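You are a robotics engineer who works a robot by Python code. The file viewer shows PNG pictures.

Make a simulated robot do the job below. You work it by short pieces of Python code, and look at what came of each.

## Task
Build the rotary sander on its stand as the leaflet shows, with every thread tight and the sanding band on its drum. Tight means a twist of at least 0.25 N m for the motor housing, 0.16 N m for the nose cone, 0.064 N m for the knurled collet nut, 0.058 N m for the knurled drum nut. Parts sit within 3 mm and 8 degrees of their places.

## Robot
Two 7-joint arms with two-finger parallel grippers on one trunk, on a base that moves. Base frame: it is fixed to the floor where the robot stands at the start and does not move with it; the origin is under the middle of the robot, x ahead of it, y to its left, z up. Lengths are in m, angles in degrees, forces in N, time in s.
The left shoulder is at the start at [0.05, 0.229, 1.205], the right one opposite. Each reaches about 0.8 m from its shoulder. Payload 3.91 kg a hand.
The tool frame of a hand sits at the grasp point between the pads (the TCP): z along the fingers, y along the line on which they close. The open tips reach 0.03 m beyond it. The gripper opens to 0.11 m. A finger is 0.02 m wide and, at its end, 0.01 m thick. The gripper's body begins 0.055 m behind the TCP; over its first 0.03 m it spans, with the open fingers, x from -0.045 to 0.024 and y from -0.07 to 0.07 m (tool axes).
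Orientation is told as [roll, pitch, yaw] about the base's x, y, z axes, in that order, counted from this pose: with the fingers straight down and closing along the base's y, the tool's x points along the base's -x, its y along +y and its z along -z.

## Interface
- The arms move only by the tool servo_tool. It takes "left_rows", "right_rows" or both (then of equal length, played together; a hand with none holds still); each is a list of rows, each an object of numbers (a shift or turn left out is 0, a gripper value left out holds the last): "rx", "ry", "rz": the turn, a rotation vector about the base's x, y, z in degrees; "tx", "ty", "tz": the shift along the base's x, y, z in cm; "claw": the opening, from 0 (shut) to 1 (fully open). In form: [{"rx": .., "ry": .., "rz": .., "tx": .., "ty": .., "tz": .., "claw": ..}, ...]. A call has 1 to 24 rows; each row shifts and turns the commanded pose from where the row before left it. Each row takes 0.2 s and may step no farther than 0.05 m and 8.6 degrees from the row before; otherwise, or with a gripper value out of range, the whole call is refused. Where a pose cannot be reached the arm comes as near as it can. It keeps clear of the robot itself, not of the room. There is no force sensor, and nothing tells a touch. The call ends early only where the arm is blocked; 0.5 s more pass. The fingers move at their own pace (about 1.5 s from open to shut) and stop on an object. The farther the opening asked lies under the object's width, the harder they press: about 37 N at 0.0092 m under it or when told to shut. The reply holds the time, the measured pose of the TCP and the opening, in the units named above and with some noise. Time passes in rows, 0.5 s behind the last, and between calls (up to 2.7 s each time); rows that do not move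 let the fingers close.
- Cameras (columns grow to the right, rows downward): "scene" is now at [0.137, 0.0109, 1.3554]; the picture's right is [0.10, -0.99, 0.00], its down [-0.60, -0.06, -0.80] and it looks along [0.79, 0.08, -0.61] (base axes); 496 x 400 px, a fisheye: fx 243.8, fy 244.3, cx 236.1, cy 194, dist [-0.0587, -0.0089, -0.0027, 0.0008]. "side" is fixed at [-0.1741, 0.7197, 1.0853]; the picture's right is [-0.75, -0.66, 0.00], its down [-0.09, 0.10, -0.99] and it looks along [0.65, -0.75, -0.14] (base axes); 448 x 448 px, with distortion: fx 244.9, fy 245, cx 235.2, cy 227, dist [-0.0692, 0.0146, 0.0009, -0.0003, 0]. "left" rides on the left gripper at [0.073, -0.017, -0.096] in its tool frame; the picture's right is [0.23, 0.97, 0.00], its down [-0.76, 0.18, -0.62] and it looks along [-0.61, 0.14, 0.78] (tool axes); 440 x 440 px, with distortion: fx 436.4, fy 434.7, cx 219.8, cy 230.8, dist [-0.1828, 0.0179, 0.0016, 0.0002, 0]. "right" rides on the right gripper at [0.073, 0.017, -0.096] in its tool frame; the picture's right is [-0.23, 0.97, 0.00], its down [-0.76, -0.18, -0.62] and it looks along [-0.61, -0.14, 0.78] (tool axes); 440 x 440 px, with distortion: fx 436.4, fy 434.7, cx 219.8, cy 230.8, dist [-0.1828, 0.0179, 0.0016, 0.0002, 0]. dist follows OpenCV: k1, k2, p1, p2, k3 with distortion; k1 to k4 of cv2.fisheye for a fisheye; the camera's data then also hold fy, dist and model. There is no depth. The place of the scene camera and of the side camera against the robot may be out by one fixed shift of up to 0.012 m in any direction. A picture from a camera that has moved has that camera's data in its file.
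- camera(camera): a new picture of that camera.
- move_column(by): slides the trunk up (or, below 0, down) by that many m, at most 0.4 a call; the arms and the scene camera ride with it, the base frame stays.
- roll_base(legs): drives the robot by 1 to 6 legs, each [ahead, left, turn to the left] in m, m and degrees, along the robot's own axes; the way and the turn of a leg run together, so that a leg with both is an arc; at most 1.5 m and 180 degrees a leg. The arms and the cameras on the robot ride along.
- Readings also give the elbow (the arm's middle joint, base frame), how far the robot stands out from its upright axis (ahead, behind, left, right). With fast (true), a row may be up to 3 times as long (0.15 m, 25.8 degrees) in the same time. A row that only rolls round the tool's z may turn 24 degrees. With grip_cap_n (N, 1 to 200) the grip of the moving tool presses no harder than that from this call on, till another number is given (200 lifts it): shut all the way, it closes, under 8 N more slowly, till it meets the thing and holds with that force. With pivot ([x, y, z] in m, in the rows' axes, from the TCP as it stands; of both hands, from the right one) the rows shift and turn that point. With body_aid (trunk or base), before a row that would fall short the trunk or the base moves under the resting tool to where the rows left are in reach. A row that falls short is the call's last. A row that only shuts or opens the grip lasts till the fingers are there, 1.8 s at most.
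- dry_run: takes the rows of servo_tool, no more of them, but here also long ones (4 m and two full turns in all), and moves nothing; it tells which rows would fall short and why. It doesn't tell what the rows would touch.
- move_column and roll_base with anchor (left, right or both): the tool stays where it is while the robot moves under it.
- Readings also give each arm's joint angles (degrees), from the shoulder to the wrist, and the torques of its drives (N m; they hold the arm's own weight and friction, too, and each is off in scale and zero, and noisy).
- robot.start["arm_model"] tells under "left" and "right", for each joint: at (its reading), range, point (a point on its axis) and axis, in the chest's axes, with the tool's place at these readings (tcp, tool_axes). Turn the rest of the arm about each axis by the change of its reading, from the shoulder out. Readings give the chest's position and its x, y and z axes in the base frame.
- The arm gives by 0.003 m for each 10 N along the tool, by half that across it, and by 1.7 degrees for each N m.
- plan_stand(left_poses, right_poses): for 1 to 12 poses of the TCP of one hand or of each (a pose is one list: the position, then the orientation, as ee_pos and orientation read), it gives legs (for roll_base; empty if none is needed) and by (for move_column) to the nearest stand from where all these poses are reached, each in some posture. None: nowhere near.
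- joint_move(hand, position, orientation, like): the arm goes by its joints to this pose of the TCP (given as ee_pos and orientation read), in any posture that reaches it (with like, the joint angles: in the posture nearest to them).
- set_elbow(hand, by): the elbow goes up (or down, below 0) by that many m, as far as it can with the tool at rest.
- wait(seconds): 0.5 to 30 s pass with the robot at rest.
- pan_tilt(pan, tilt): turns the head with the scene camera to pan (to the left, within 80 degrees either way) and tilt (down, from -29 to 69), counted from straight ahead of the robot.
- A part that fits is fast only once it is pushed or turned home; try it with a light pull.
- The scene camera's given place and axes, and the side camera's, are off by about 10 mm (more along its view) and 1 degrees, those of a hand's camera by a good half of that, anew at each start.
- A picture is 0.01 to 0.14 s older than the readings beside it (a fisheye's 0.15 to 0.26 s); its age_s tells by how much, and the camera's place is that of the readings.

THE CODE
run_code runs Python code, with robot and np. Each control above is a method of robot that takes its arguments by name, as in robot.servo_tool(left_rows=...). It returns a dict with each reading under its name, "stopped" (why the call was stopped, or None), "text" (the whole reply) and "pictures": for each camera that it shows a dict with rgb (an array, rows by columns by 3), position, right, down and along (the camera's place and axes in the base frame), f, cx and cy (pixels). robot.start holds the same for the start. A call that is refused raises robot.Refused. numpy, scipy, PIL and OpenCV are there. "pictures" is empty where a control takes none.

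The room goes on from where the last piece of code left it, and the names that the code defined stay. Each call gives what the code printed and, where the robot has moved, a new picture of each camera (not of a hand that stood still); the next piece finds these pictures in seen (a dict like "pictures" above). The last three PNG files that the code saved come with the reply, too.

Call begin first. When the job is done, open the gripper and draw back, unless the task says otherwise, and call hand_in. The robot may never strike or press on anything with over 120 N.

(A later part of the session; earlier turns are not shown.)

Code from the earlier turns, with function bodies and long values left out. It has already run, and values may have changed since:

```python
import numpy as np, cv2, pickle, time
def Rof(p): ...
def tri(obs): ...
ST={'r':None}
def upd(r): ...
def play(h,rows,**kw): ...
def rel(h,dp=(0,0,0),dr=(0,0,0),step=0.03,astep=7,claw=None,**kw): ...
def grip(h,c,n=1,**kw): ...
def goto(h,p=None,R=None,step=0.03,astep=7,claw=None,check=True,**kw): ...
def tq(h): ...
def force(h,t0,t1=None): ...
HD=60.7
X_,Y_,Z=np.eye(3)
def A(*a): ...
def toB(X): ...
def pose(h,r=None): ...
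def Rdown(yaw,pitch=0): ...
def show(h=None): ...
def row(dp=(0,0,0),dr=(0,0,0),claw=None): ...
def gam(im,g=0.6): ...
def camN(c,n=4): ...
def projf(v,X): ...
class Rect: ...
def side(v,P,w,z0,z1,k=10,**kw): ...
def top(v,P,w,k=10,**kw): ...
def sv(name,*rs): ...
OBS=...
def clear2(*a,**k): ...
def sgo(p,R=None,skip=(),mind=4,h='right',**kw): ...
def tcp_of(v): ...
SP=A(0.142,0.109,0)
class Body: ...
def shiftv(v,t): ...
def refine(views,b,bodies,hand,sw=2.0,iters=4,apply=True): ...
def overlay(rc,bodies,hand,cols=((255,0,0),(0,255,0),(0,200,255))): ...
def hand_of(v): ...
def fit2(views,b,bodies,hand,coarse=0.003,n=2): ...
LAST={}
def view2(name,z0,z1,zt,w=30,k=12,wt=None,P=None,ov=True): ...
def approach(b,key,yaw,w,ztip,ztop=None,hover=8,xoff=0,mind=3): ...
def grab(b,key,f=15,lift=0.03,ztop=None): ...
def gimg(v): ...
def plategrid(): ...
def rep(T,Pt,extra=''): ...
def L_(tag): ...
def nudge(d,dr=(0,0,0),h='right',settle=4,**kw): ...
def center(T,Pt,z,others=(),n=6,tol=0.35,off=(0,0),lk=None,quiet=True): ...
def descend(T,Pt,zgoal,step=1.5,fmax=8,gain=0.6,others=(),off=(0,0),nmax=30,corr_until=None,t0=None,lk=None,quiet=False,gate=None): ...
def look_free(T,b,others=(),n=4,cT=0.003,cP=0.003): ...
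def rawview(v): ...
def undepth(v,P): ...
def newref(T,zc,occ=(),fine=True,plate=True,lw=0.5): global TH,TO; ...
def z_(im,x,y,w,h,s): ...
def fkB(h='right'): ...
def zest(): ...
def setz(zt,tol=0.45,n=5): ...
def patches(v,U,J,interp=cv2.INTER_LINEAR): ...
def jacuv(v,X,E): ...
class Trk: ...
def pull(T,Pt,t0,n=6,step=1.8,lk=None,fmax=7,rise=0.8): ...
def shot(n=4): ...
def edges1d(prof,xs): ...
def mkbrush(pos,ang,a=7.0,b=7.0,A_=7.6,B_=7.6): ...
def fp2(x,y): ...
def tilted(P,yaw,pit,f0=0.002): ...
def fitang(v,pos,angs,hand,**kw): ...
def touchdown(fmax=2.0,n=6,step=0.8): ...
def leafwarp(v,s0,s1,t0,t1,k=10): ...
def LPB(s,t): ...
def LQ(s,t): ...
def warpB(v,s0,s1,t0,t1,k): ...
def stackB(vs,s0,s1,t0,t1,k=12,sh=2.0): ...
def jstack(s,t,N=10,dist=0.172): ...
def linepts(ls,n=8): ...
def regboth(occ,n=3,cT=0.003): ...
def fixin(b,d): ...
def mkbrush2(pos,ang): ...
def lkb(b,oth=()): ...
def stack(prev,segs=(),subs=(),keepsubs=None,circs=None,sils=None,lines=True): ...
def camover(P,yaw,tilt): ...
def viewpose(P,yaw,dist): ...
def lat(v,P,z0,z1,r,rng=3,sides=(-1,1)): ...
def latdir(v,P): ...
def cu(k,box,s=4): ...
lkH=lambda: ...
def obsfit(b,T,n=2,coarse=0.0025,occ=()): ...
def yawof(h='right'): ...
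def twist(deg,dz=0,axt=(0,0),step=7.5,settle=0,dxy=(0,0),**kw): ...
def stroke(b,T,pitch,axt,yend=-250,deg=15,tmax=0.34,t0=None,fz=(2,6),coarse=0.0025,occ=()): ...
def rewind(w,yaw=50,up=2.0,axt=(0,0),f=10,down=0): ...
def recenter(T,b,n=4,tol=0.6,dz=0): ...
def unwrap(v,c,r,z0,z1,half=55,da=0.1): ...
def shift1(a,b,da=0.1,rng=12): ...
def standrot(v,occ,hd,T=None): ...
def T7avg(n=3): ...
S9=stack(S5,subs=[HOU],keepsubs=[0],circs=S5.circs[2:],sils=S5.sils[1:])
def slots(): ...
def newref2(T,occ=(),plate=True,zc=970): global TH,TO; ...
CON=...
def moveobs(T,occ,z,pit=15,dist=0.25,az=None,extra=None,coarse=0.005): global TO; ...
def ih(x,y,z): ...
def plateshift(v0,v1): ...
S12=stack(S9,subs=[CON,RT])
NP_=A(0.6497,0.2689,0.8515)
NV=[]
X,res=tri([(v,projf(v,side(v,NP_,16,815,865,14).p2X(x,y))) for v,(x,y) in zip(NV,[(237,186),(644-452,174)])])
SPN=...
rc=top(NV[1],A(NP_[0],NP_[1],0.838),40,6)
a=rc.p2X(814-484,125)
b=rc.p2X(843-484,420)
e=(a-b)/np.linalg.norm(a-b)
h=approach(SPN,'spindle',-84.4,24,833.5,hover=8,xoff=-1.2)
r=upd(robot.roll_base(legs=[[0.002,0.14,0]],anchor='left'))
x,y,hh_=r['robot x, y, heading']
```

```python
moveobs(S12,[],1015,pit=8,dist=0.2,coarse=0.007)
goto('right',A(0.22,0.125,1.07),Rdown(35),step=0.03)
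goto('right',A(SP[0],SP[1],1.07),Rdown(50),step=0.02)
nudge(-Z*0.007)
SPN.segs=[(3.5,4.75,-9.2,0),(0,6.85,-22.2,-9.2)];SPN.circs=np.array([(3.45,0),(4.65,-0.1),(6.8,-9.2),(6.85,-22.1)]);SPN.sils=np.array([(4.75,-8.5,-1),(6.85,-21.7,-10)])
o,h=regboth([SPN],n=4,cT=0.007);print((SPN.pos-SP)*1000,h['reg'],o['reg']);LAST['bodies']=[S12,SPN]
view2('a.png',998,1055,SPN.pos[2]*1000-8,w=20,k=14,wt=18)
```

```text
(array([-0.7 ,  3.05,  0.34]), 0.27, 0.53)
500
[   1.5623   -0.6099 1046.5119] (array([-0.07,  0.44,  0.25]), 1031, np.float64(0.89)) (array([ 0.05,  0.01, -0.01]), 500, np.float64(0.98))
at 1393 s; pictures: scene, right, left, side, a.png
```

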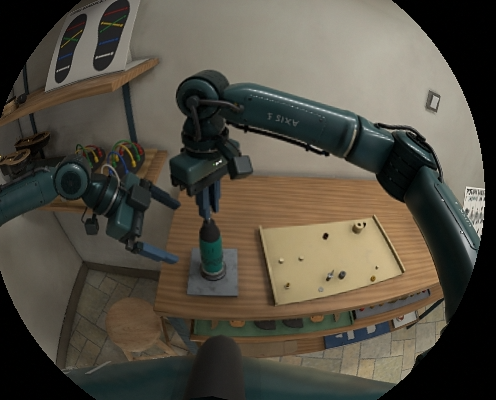

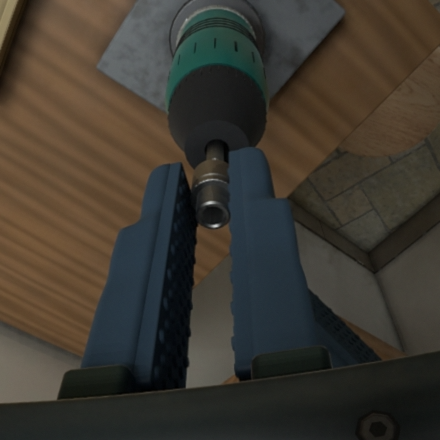

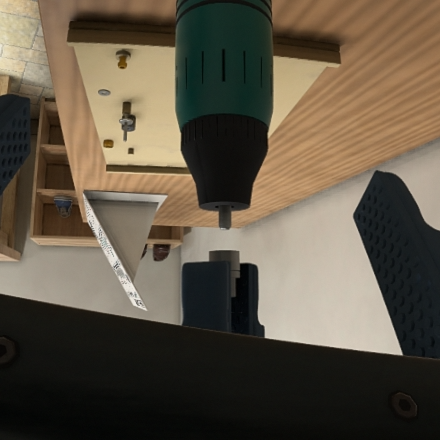

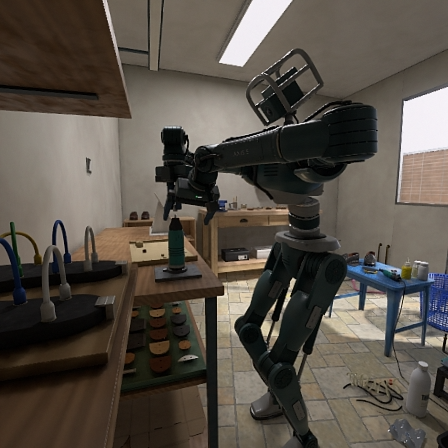

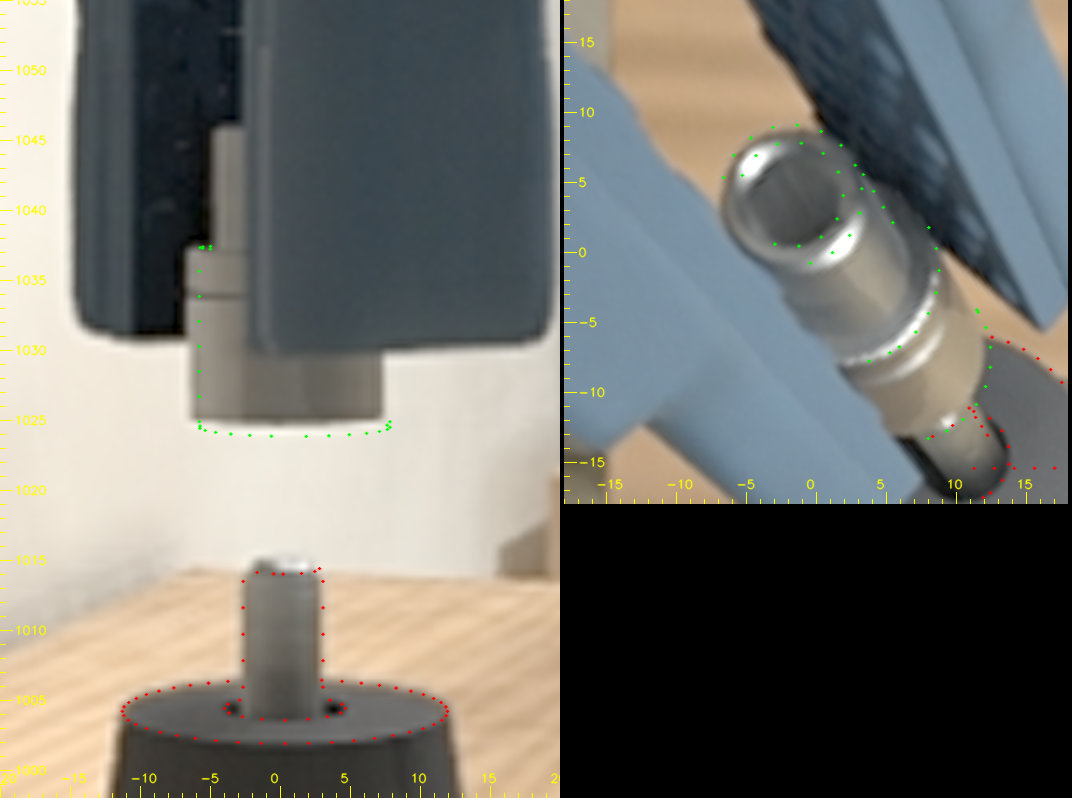

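```python
SPN.segs=[(3.5,5,-8.8,0),(0,6.9,-21,-8.8)];SPN.circs=np.array([(3.55,0),(4.8,-0.1),(7.0,-8.9),(6.8,-21)]);SPN.sils=np.array([(5.0,-8.3,-0.7),(6.8,-20.6,-16.5)])
SPN.pos=SPN.pos+A(-0.1,0.5,-0.4)/1000
for it in range(2):
    fit2([h,o],SPN,[S12,SPN],LAST['hd'],coarse=0.0012);print(np.round((SPN.pos-SP)*1000,2),SPN.res,SPN.q)
    refine([h,o],SPN,[S12,SPN],LAST['hd'],iters=2)
print(lat(o,SP,1025.8,1029.3,6.8),lat(o,SP,1006,1013,2.85),lat(h,SP,1008,1012,2.85))
p,R=tcp_of(h);print('in tool',np.round(R.T@(SPN.pos-p)*1000,2))
view2('a.png',998,1055,SPN.pos[2]*1000-8,w=20,k=14,wt=18)
```

```text
[   1.22   -0.24 1046.07] 0.24 [0.39, 0.81]
spn circs [[3.57, -0.06], [4.41, -0.14], [7.35, -8.73], [6.89, -20.88]] sils [[4.93, -8.3, -0.7], [7.01, -20.6, -16.5]] q [np.float64(0.54), np.float64(0.62), np.float64(0.72), np.float64(0.7), np.float64(0.79), np.float64(0.77)]
[   1.16   -0.22 1046.07] 0.05 [0.54, 0.76]
spn circs [[3.57, -0.12], [4.41, -0.21], [7.42, -8.71], [6.95, -20.87]] sils [[4.98, -8.3, -0.7], [6.97, -20.6, -16.5]] q [np.float64(0.56), np.float64(0.61), np.float64(0.72), np.float64(0.71), np.float64(0.79), np.float64(0.8)]
(0.45, 6.85) (0.05, 2.8) (-1.4, 2.75)
in tool [-1.47  0.19 13.09]
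at 1393 s; pictures: a.png
```

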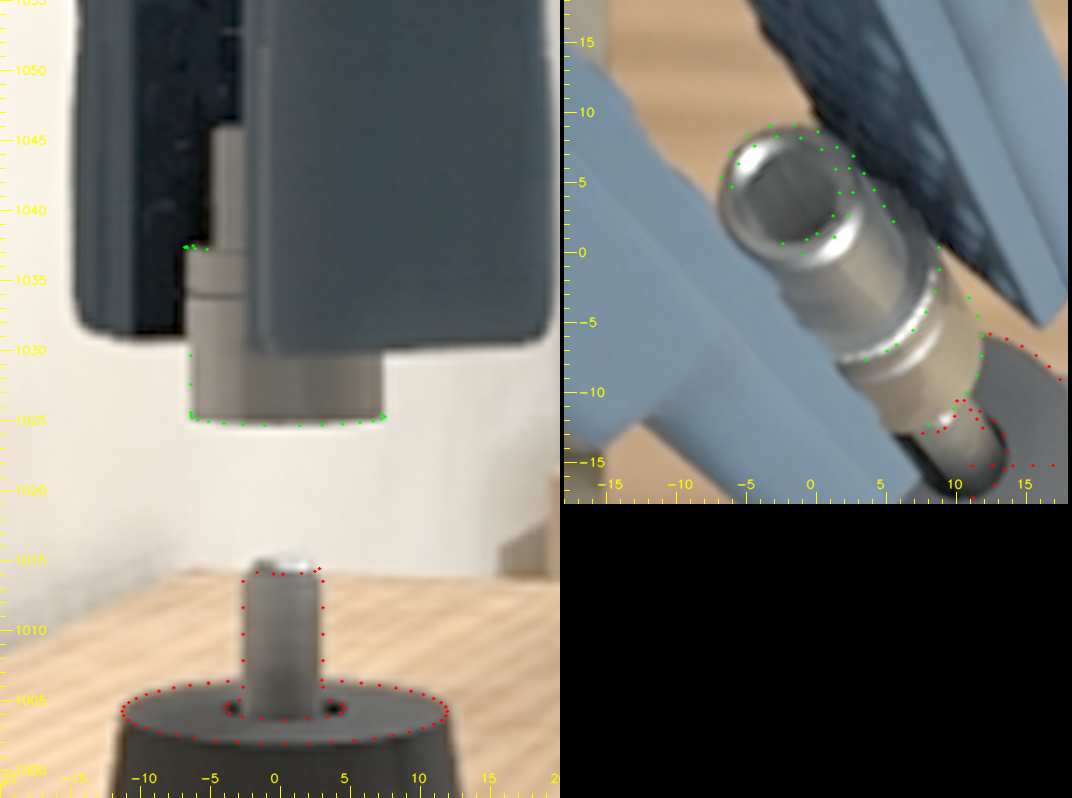

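```python
SPN.inhand=Rof(h).T@(SPN.pos-h['position']);SPN.circs[2,0]=7.2
center(S12,SPN,1040,off=(0.3,0.0),tol=0.5)
descend(S12,SPN,1024,step=1.2,fmax=6,off=(0.3,0.0),gate=(1034,1041,0.65),nmax=30);t0=LAST['t0']
view2('a.png',995,1045,SPN.pos[2]*1000-8,w=20,k=14,wt=18)
```

```text
d=(+0.73,-0.02) z=1039.73 res=0.04 q=[0.52, 0.73] reg=0.86,0.96 sl=(-0.0,-0.0,-0.1) centred in 2
d=(+0.72,+0.94) z=1038.60 res=0.09 q=[0.5, 0.72] reg=0.87,0.96 sl=(-0.1,0.1,-0.1) F=[-0. -0. -0.] lag=0.1
d=(+0.72,-0.08) z=1038.53 res=0.1 q=[0.48, 0.75] reg=0.86,0.96 sl=(-0.2,0.2,-0.4) F=[ 0.1  0.3 -0.1] lag=0.0
d=(+0.74,+0.45) z=1038.50 res=0.1 q=[0.45, 0.75] reg=0.87,0.95 sl=(-0.2,0.3,-0.4) F=[-0.9 -0.3 -0.4] lag=1.2
d=(+0.89,+0.59) z=1037.04 res=0.01 q=[0.5, 0.65] reg=0.85,0.97 sl=(-0.1,0.1,-0.2) F=[-0.1 -0.3 -0.1] lag=0.8
d=(-0.30,-0.45) z=1036.98 res=0.02 q=[0.48, 0.66] reg=0.85,0.97 sl=(-0.2,0.2,-0.5) F=[-0.1 -0.3 -0.3] lag=0.7
d=(+0.92,-0.22) z=1036.86 res=0.03 q=[0.48, 0.66] reg=0.85,0.95 sl=(-0.3,0.5,-0.9) F=[ 0.7 -0.3 -0.2] lag=0.5
d=(-0.28,-0.44) z=1036.87 res=0.03 q=[0.48, 0.69] reg=0.85,0.96 sl=(-0.2,0.3,-0.6) F=[-0.7 -0.5 -0.3] lag=0.4
d=(-0.13,+0.26) z=1036.48 res=0.02 q=[0.5, 0.66] reg=0.86,0.96 sl=(-0.2,0.3,-0.6) F=[-1.   0.3 -0.6] lag=0.0
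d=(+1.10,+0.38) z=1035.33 res=0.02 q=[0.5, 0.67] reg=0.84,0.96 sl=(-0.1,0.2,-0.4) F=[ 1.6 -0.6 -0.2] lag=0.0
d=(+0.08,+0.42) z=1035.29 res=0.05 q=[0.49, 0.69] reg=0.86,0.96 sl=(-0.1,0.1,-0.4) F=[-1.2  0.3 -0. ] lag=0.0
d=(-0.14,-0.40) z=1033.80 res=0.02 q=[0.42, 0.61] reg=0.83,0.95 sl=(-0.5,0.7,-1.4) F=[ 0.4 -0.1 -0.5] lag=0.0
d=(+0.15,+0.55) z=1032.67 res=0.11 q=[0.45, 0.64] reg=0.84,0.95 sl=(-0.3,0.4,-1.0) F=[ 0.4 -0.6 -0.4] lag=0.1
d=(+0.01,-0.43) z=1030.46 res=0.05 q=[0.46, 0.62] reg=0.84,0.93 sl=(-0.4,0.5,-1.1) F=[-0.3  0.5 -0.5] lag=0.0
d=(+0.91,-0.50) z=1029.52 res=0.15 q=[0.44, 0.64] reg=0.8,0.92 sl=(-0.3,0.4,-1.0) F=[ 0.3 -0.4 -0.4] lag=0.3
d=(-0.15,-0.50) z=1029.49 res=0.13 q=[0.48, 0.66] reg=0.82,0.91 sl=(-0.2,0.3,-0.8) F=[-0.8  0.1 -0.3] lag=1.4
d=(-0.06,+0.26) z=1027.86 res=0.09 q=[0.46, 0.4] reg=0.82,0.9 sl=(-0.4,0.6,-1.2) F=[-0.5 -0.2 -0.5] lag=0.8
d=(+1.25,+0.21) z=1026.67 res=0.21 q=[0.47, 0.47] reg=0.78,0.92 sl=(-0.3,0.3,-1.0) F=[ 0.7  0.  -0.3] lag=0.8
d=(-0.01,-0.82) z=1026.65 res=0.34 q=[0.45, 0.47] reg=0.8,0.9 sl=(-0.4,0.3,-1.3) F=[ 0.6 -0.6  2. ] lag=1.9
d=(-0.31,+0.09) z=1027.01 res=0.08 q=[0.39, 0.48] reg=0.82,0.9 sl=(-0.5,0.6,-1.2) F=[0.1 0.7 4.3] lag=3.2
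d=(+0.41,-0.03) z=1026.95 res=0.11 q=[0.38, 0.5] reg=0.8,0.9 sl=(-0.4,0.7,-1.3) F=[-0.3  0.4  7.1] lag=4.1
contact
at 1417 s; pictures: scene, right, side, a.png
```

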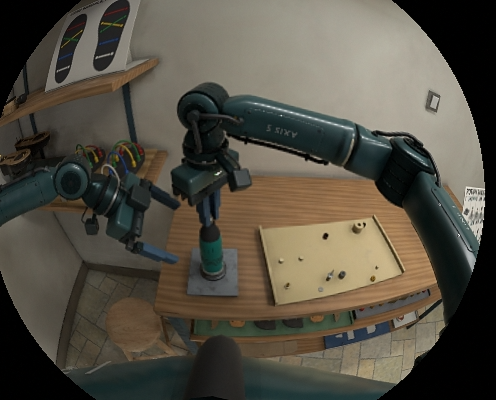

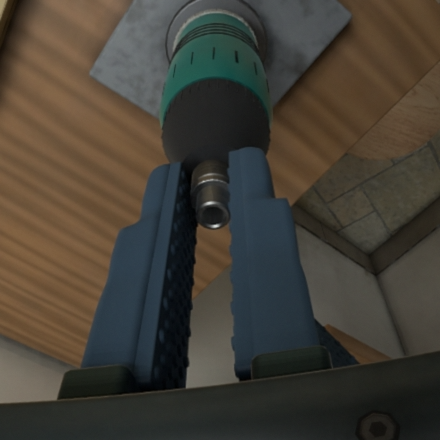

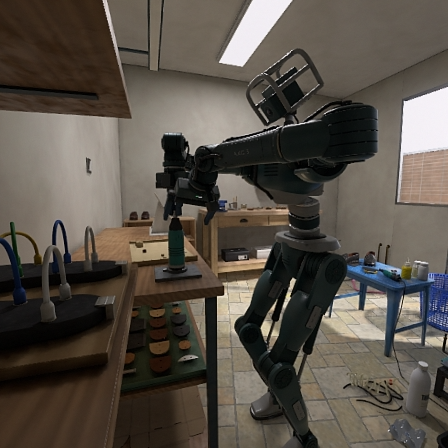

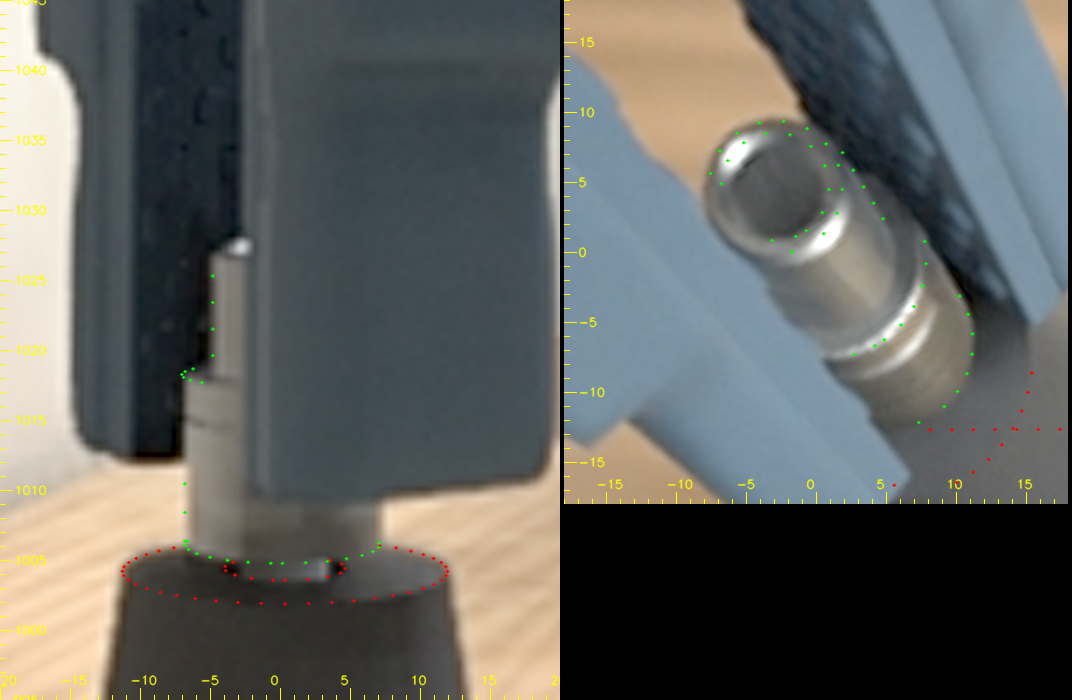

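```python
SPN.ax=A(0.3,0,0)/1000
def rd(b,T,t0,tag='',coarse=0.001):
    z,l,q,rg=obsfit(b,T,n=3,coarse=coarse);F=-force('right',t0);print(f'{tag} z={z:.2f} lat={l:.2f} q={q} F={np.round(F[:3],1)} T7={tq("right")[6]:.2f} tcpz={pose("right")[0][2]*1000:.1f} yaw={yawof():.1f}');return z,F
for i in range(5):
    nudge(-Z*0.0012,settle=2);z,F=rd(SPN,S12,t0,'push')
    if F[2]>17: break
n=i+1
nudge(Z*(0.0012*n+0.003),settle=2);rd(SPN,S12,t0,'unload')
for i in range(4):
    nudge(Z*0.001,settle=2);z,F=rd(SPN,S12,t0,'pull')
    if F[2]<-4 or z>1028.2: break
```

```text
push z=1026.86 lat=0.30 q=0.55 F=[ 0.8 -0.2  8.8] T7=0.16 tcpz=1041.2 yaw=49.9
push z=1026.71 lat=-0.51 q=0.49 F=[ 1.1 -0.7 11.6] T7=0.15 tcpz=1041.1 yaw=50.0
push z=1026.82 lat=-0.91 q=0.57 F=[ 0.6 -1.8 13.2] T7=0.10 tcpz=1040.7 yaw=49.9
<string>:11: RuntimeWarning: Mean of empty slice.
numpy/_core/_methods.py:136: RuntimeWarning: invalid value encountered in divide
  ret = um.true_divide(
<string>:21: RuntimeWarning: invalid value encountered in scalar divide
push z=1027.82 lat=-0.92 q=0.0 F=[ 0.9 -0.7 13.9] T7=0.14 tcpz=1039.6 yaw=50.0
push z=1028.83 lat=-0.92 q=0.0 F=[-0.4  0.3 14.2] T7=0.14 tcpz=1037.8 yaw=50.0
unload z=1030.25 lat=-0.56 q=0.0 F=[-0.6 -1.1 -1.7] T7=0.15 tcpz=1038.5 yaw=50.0
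pull z=1029.88 lat=0.46 q=0.0 F=[-1.9 -0.9 -2.4] T7=0.14 tcpz=1039.3 yaw=50.0
at 1423 s; pictures: scene, side
```

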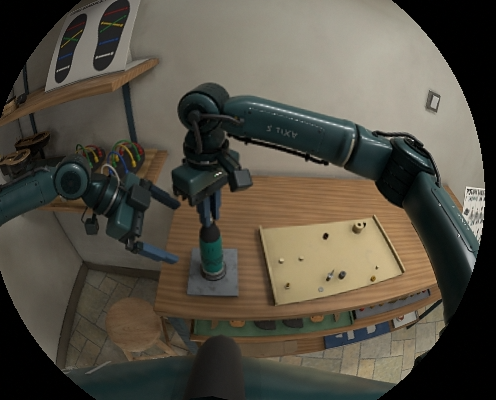

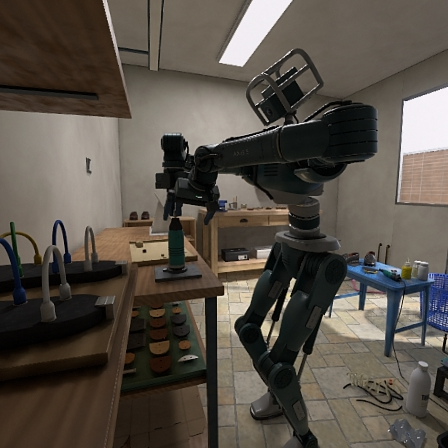

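```python
o=camN('left',5);o=shiftv(o,LAST['opos']-o['position']);h=camN('right',4)
sv('a.png',side(o,SP,20,995,1045,14),cv2.resize(gam(h['rgb'][100:300,130:300]),None,fx=3.5,fy=3.5,interpolation=cv2.INTER_CUBIC));print(ST['r']['right_gripper_width'])
```

```text
0.0133
at 1423 s; pictures: a.png
```

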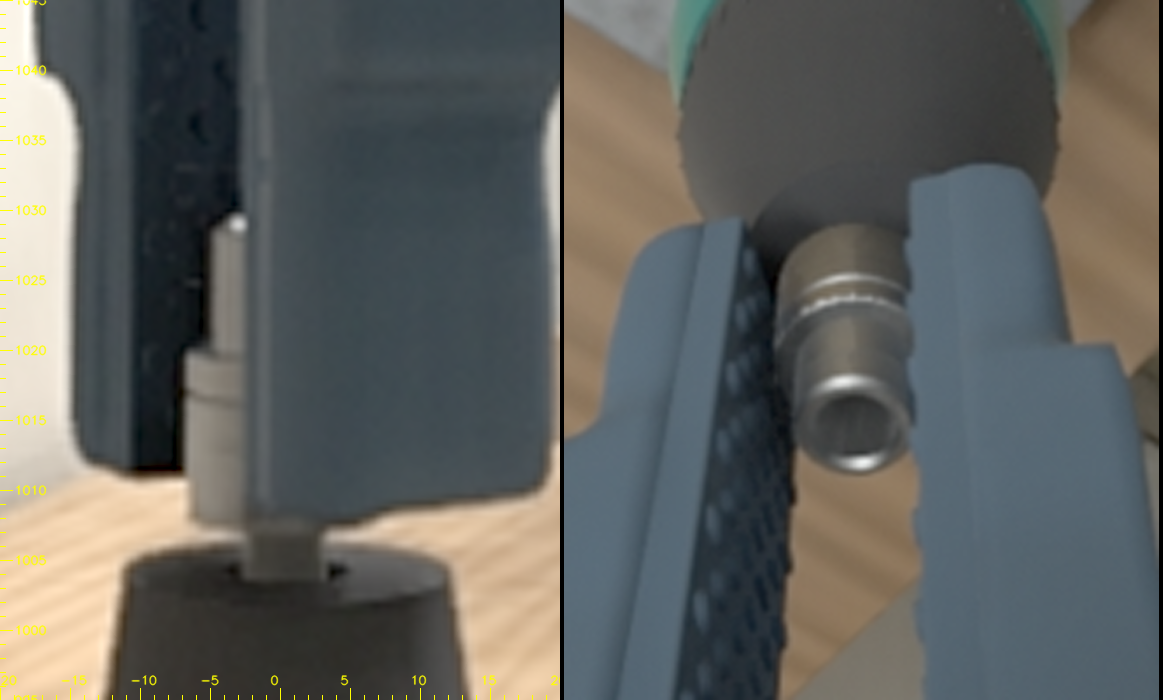

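```python
nudge(-Z*0.0035,settle=2);print(np.round(-force('right',t0)[:3],1),pose('right')[0])
sv('a.png',cu((1,2),(100,110,225,310),5),cu((1,3),(80,110,200,310),5))
sv('b.png',cu((2,0),(225,105,350,300),4),cu((2,0),(100,105,225,300),4),cu((2,1),(225,105,350,300),4))
sv('r0.png',cu((2,1),(100,105,225,300),4),cu((2,2),(225,105,350,300),4),cu((2,2),(100,105,225,300),4))
```

```text
[ 0.4 -1.   1.4] [0.1437 0.1105 1.039 ]
at 1423 s; pictures: scene, side, a.png, b.png, r0.png
```

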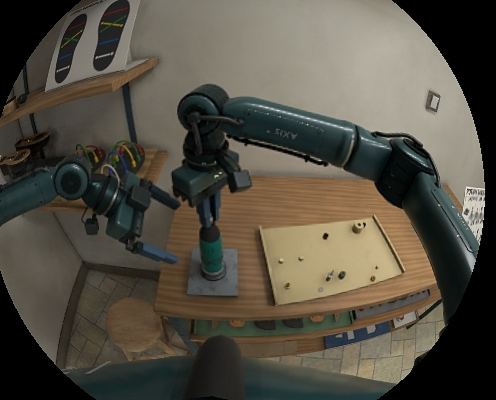

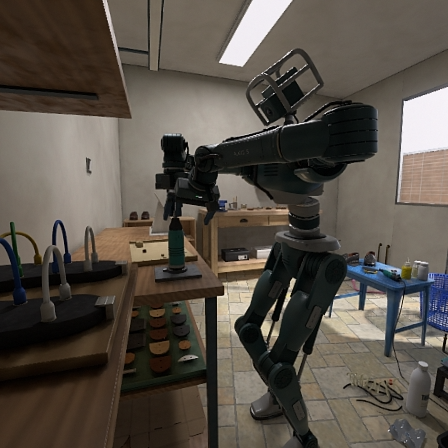

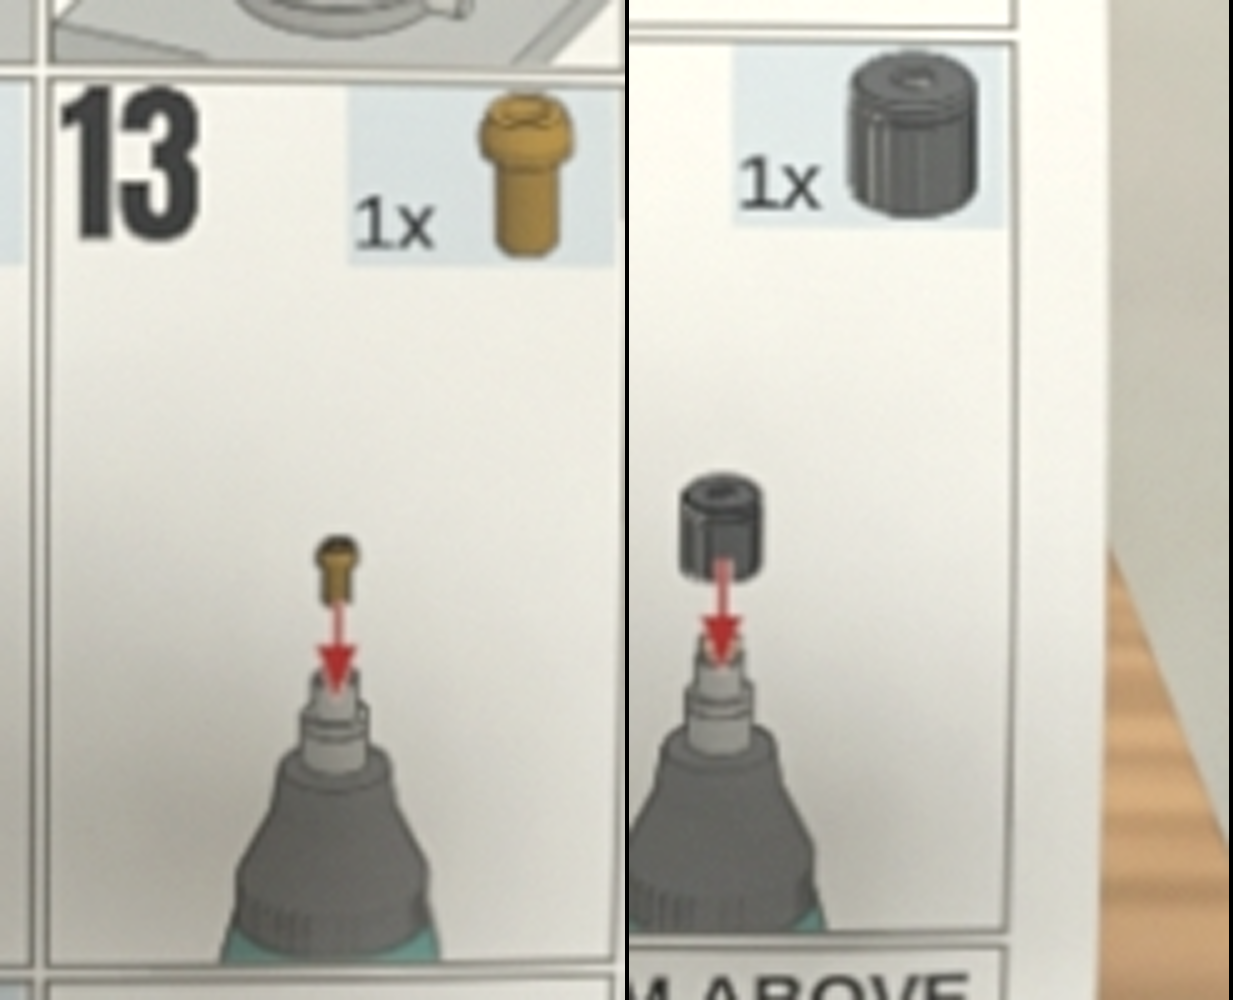

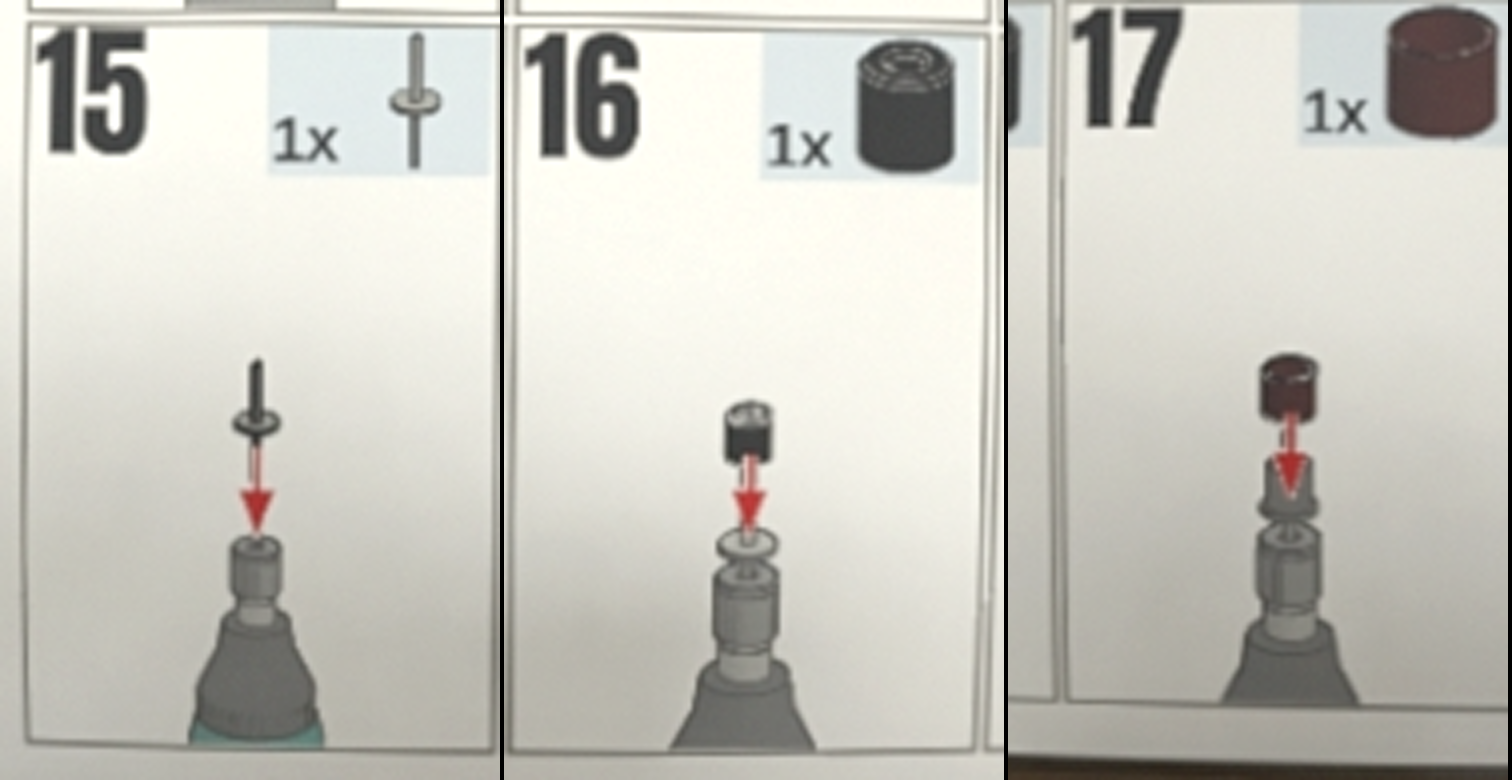

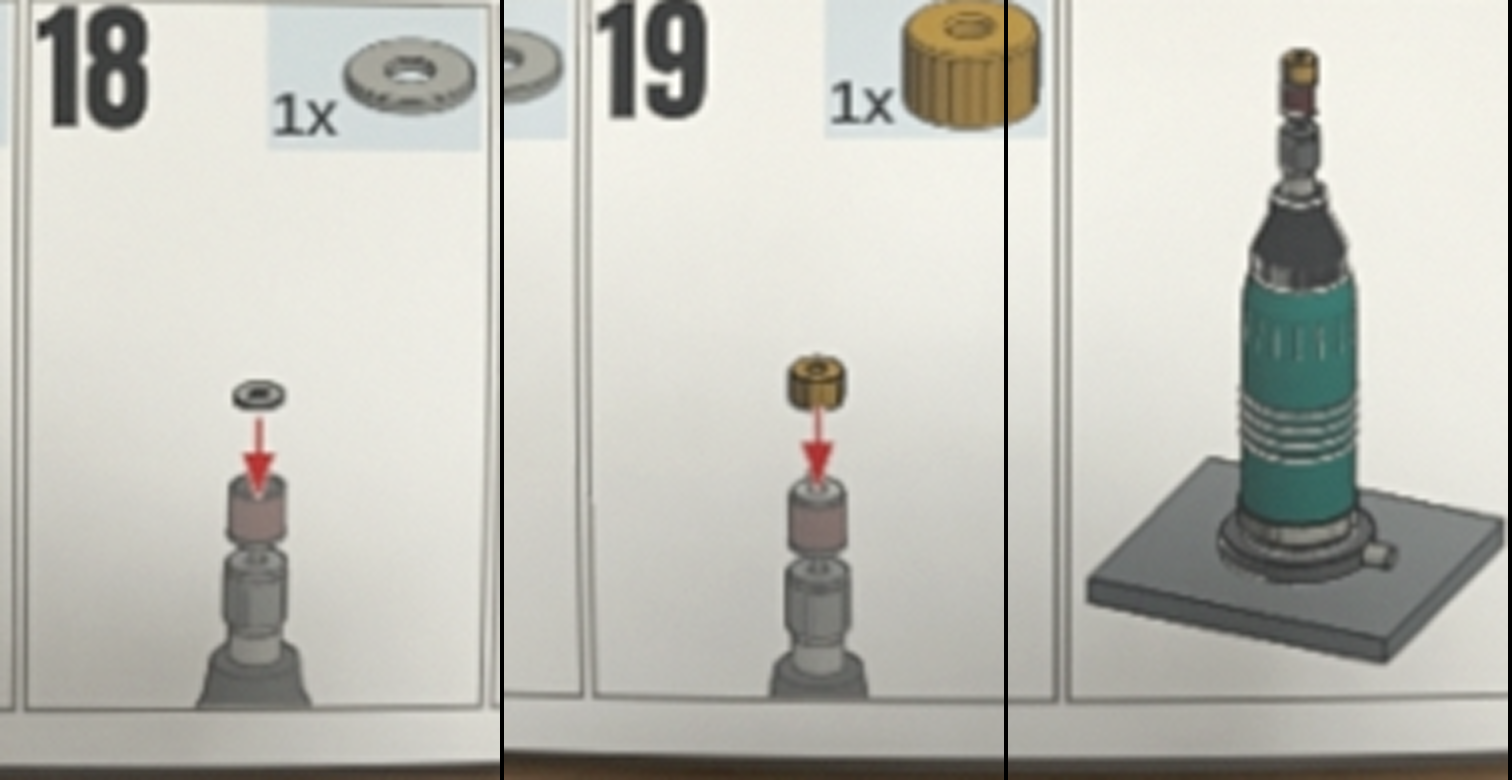

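```python
SPN.pos=SP+A(0.3,0,1026.9)/1000
nudge(-Z*0.001,settle=2)
for i in range(12):
    twist(7.5,0,axt=(-1.4,0));F=-force('right',t0)
    o=camN('left',2);o=shiftv(o,LAST['opos']-o['position'])
    print(f'yaw {yawof():.1f} T7={tq("right")[6]:.2f} F={np.round(F[:3],1)} z={pose("right")[0][2]*1000:.1f}')
    if tq('right')[6]>0.27: break
obsfit(SPN,S12,n=4,coarse=0.001);print(SPN.pos);sv('a.png',overlay(side(LAST['o'],SP,20,995,1045,14),[S12,SPN],LAST['hd']))
```

```text
yaw 42.4 T7=0.19 F=[0.1 0.9 3.3] z=1037.3
yaw 35.2 T7=0.19 F=[-0.4 -0.4  3.6] z=1037.3
yaw 27.3 T7=0.11 F=[ 0.6 -1.4  3.3] z=1037.3
yaw 20.0 T7=0.21 F=[-1.3  0.3  5.1] z=1037.3
yaw 12.5 T7=0.19 F=[ 1.4 -1.   2.9] z=1037.9
yaw 4.9 T7=0.11 F=[ 0.6 -0.3  2.2] z=1038.9
yaw -2.6 T7=0.17 F=[-0.5  0.5  4.1] z=1038.9
yaw -9.9 T7=0.21 F=[ 1.3 -0.7  4.2] z=1037.4
yaw -17.5 T7=0.22 F=[-0.2  0.2  4.3] z=1039.1
yaw -25.0 T7=0.21 F=[1.  0.5 2.4] z=1039.1
yaw -32.8 T7=0.21 F=[-0.1  0.8  4.1] z=1039.1
yaw -39.9 T7=0.18 F=[-0.9  0.9  4.4] z=1039.1
[0.1422 0.1092 1.0269]
at 1431 s; pictures: scene, right, side, a.png
```

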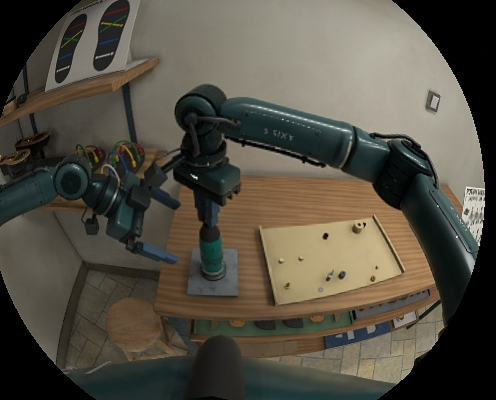

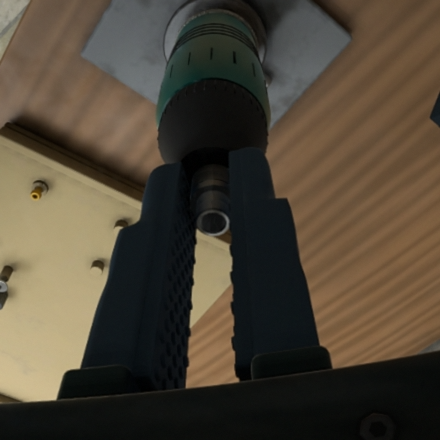

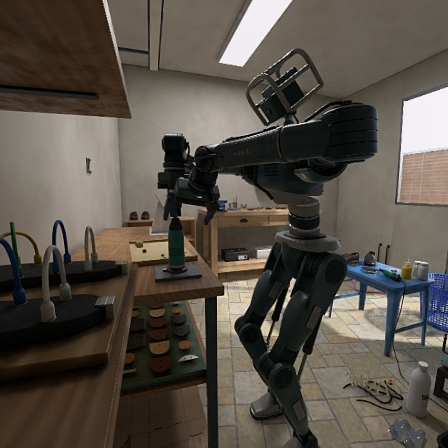

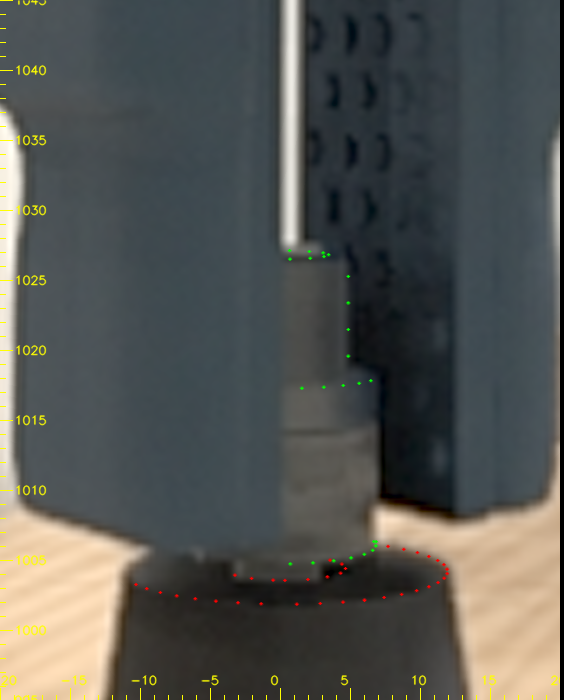

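```python
def Fz_avg(t0,n=3):
    T=np.mean([np.array(play('right',[row()])['right_joint torques']) for _ in range(n)],0)
    ST['r']=dict(ST['r']);ST['r']['right_joint torques']=T.tolist();return -force('right',t0)[:3]
out=[]
for i in range(6):
    nudge(Z*0.001,settle=1);F=Fz_avg(t0,2);obsfit(SPN,S12,n=2,coarse=0.0015);out.append((round(F[2],1),round(SPN.pos[2]*1000,1)))
    if SPN.pos[2]>1.0305 or F[2]<-5: break
n=i+1;print('up',out);sv('a.png',side(LAST['o'],SP,20,995,1045,14));out=[]
for i in range(n):
    nudge(-Z*0.001,settle=1);F=Fz_avg(t0,2);obsfit(SPN,S12,n=2,coarse=0.0015);out.append((round(F[2],1),round(SPN.pos[2]*1000,1)))
print('down',out)
nudge(Z*0.0015,settle=1);grip('right',26/110);out=[]
for i in range(5):
    nudge(Z*0.001,settle=1);out.append(round(Fz_avg(t0,2)[2],1))
print('empty up',out);out=[]
for i in range(3):
    nudge(-Z*0.001,settle=1);out.append(round(Fz_avg(t0,2)[2],1))
print('empty down',out)
```

```text
up [(np.float64(2.4), np.float64(1027.7)), (np.float64(0.1), np.float64(1027.0)), (np.float64(-2.0), np.float64(1027.3)), (np.float64(-1.7), np.float64(1029.0)), (np.float64(-1.8), np.float64(1029.3)), (np.float64(-1.6), np.float64(1031.0))]
down [(np.float64(-1.3), np.float64(1030.9)), (np.float64(-1.6), np.float64(1029.4)), (np.float64(-1.7), np.float64(1028.6)), (np.float64(-1.6), np.float64(1027.2)), (np.float64(-0.3), np.float64(1027.0)), (np.float64(2.1), np.float64(1027.0))]
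empty up [np.float64(-0.1), np.float64(0.0), np.float64(-0.2), np.float64(-0.1), np.float64(-0.1)]
empty down [np.float64(-0.1), np.float64(0.0), np.float64(0.0)]
at 1455 s; pictures: scene, right, side, a.png
```

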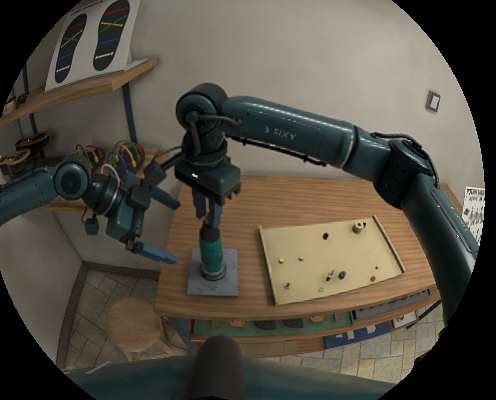

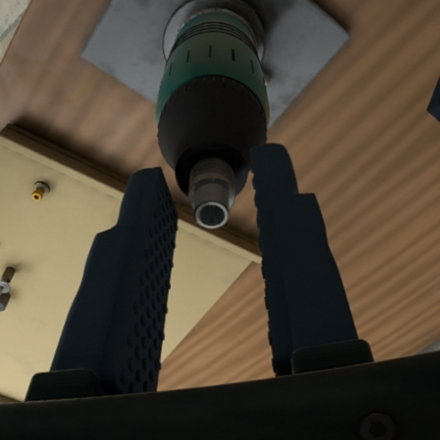

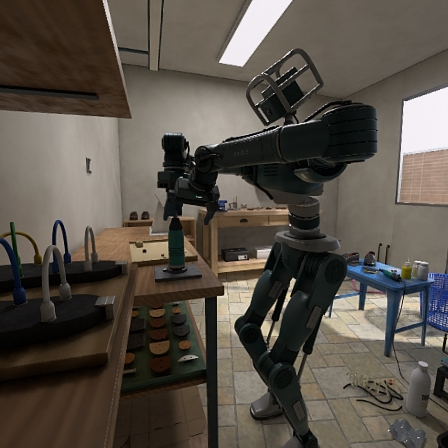

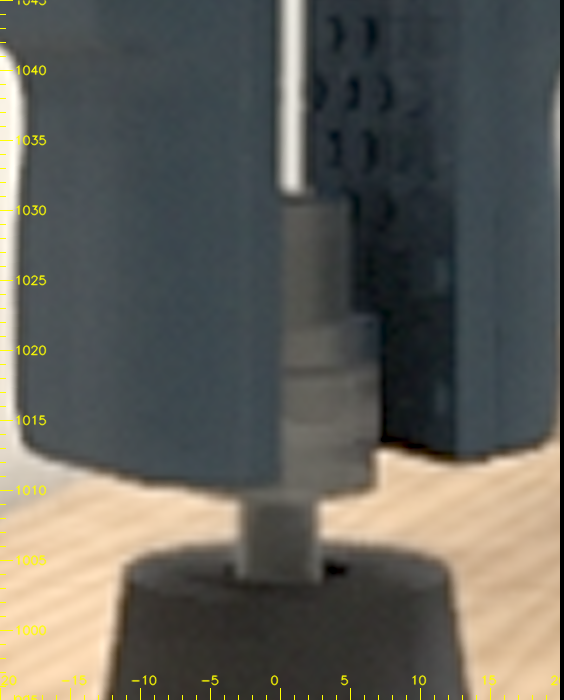

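```python
rel('right',Z*0.035,step=0.008)
d=yawof()-50;play('right',[row(dr=-Z*d/5)]*5);goto('right',A(SP[0],SP[1],1.078),Rdown(50));nudge((0,0,0))
SPN.inhand=None;SPN.pos=SP+A(0.3,0,1026.9)/1000
S12b=stack(S9,subs=[CON])
look_free(S12b,SPN,cP=0.0015);refine([LAST['h'],LAST['o']],SPN,[S12b,SPN],LAST['hd'],iters=2)
view2('a.png',995,1040,1027,w=16,k=18,wt=14)
S13=stack(S12b,subs=[SPN]);newref2(S13,zc=1010)
goto('right',A(0.26,0.09,1.07),Rdown(10),step=0.03)
KP=A(0.321,0.062,0.843);KV=[]
for yaw in(-70,20):
    p,R=viewpose(KP,yaw,0.17);print(p)
    sgo(p,R,step=0.03);nudge((0,0,0));KV.append(camN('right',5))
sv('b.png',*[side(v,KP,16,812,862,14) for v in KV])
```

```text
d=(-0.23,-0.40) z=1026.92 res=0.04 q=[0.44, 0.51] reg=0.86,0.95 sl=(0.0,0.0,0.0) 
spn circs [[3.46, -0.31], [4.22, -0.34], [7.03, -9.14], [7.04, -20.77]] sils [[4.96, -8.3, -0.7], [6.98, -20.6, -16.5]] q [np.float64(0.5), np.float64(0.34), np.float64(0.54), np.float64(0.62), np.float64(0.82), np.float64(0.9)]
1168 563 [ 0.0019 -0.0017 -0.0012]
[0.2981 0.0568 0.8998]
[0.3262 0.0391 0.8998]
at 1469 s; pictures: scene, right, side, a.png, b.png
```

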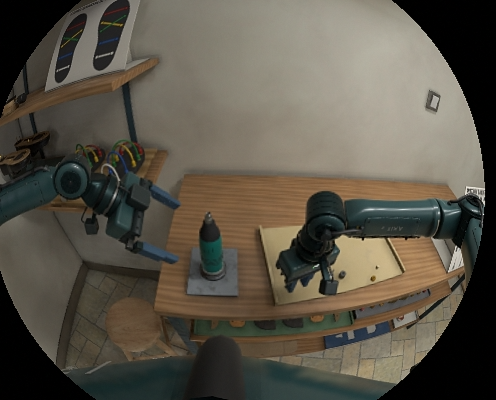

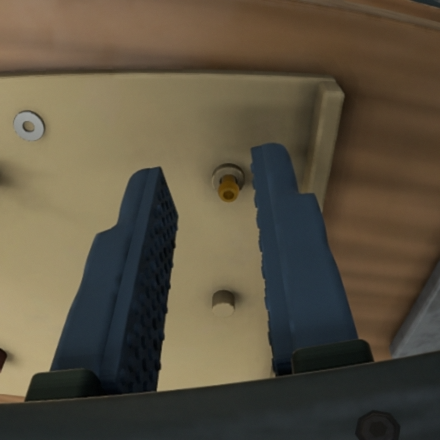

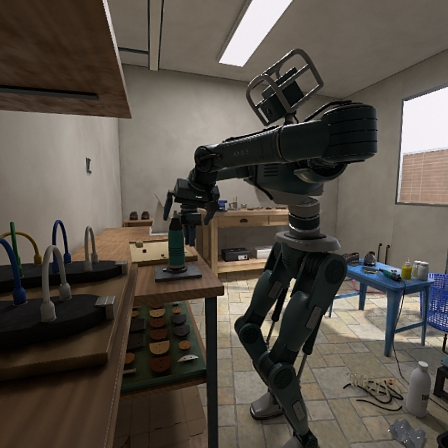

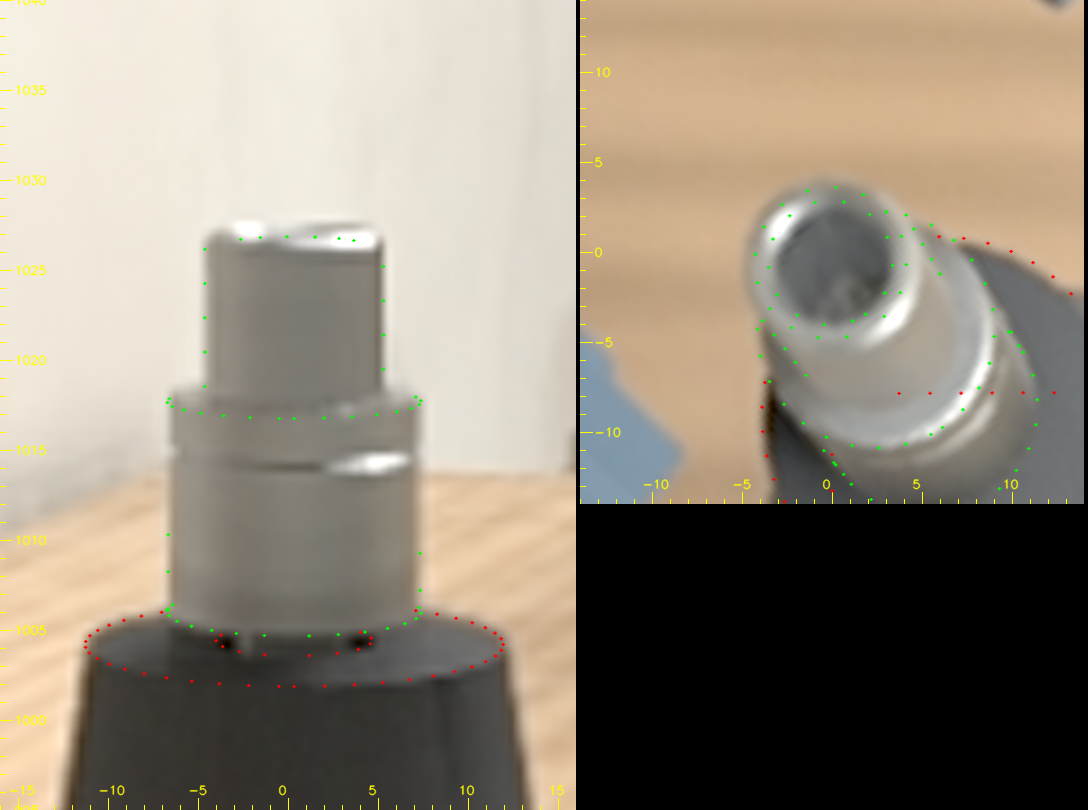

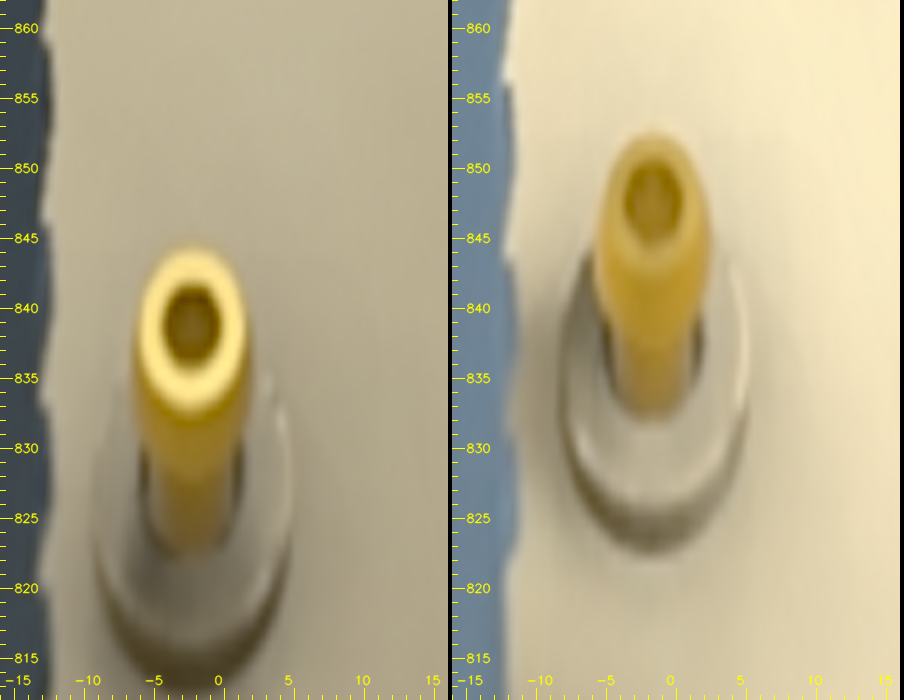

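```python
X,res=tri([(v,projf(v,side(v,KP,16,812,862,14).p2X(x,y))) for v,(x,y) in zip(KV,[(192,326),(653-452,199)])]);print(X,res)
oo=camN('left',12)
COL=Body('col',[(2,4.2,-5,0),(0,3,-14.5,-5)],[(2.05,0),(3.7,-0.6)],[(4.2,-4,-2),(2.95,-11,-6)],pos=X)
fit2(KV,COL,[COL],None,coarse=0.001);print(COL.pos,COL.res,COL.q)
sv('a.png',side(oo,COL.pos,16,820,860,14),*[overlay(side(v,COL.pos,14,815,855,14),[COL],None) for v in KV])
OBS['collet']=[(COL.pos[0],COL.pos[1],0.007,0.845)]
```

```text
[0.3186 0.0644 0.8428] [[1.2, 1.4], [1.1, -1.4]]
[0.3186 0.0644 0.8428] 0.67 [0.85, 0.74]
at 1469 s; pictures: a.png
```

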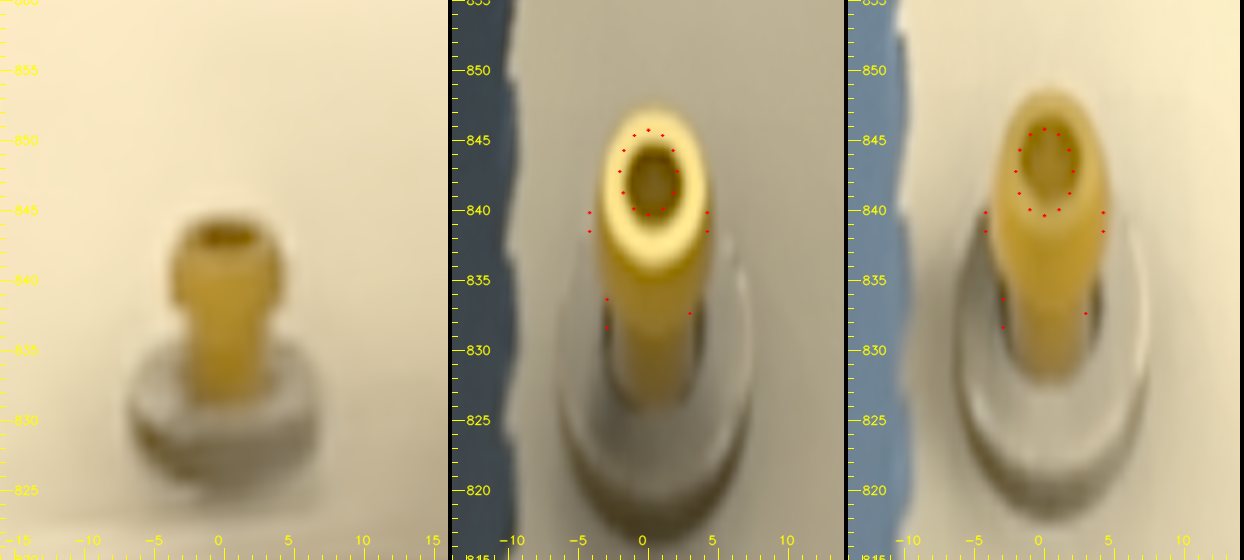

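```python
COL=Body('col',[(2,4.2,-4.5,0,3.5),(0,2.9,-14.3,-4.5)],[(2.05,0),(3.3,-0.1)],[(4.15,-4,-2),(2.85,-11,-6)],pos=(0.3186,0.0644,0.843))
h=approach(COL,'collet',20,20,838.0,hover=8);print(zest())
sv('a.png',overlay(top(h,COL.pos,14,16),[COL],hand_of(h)))
```

```text
hover [  2.2  -0.2 -35.2] 0.41
low [-0.4 -0.5 -3.4] 0.4
low [ 0.4 -0.   0.3] 0.45
867.9377241440292
at 1471 s; pictures: scene, right, side, a.png
```

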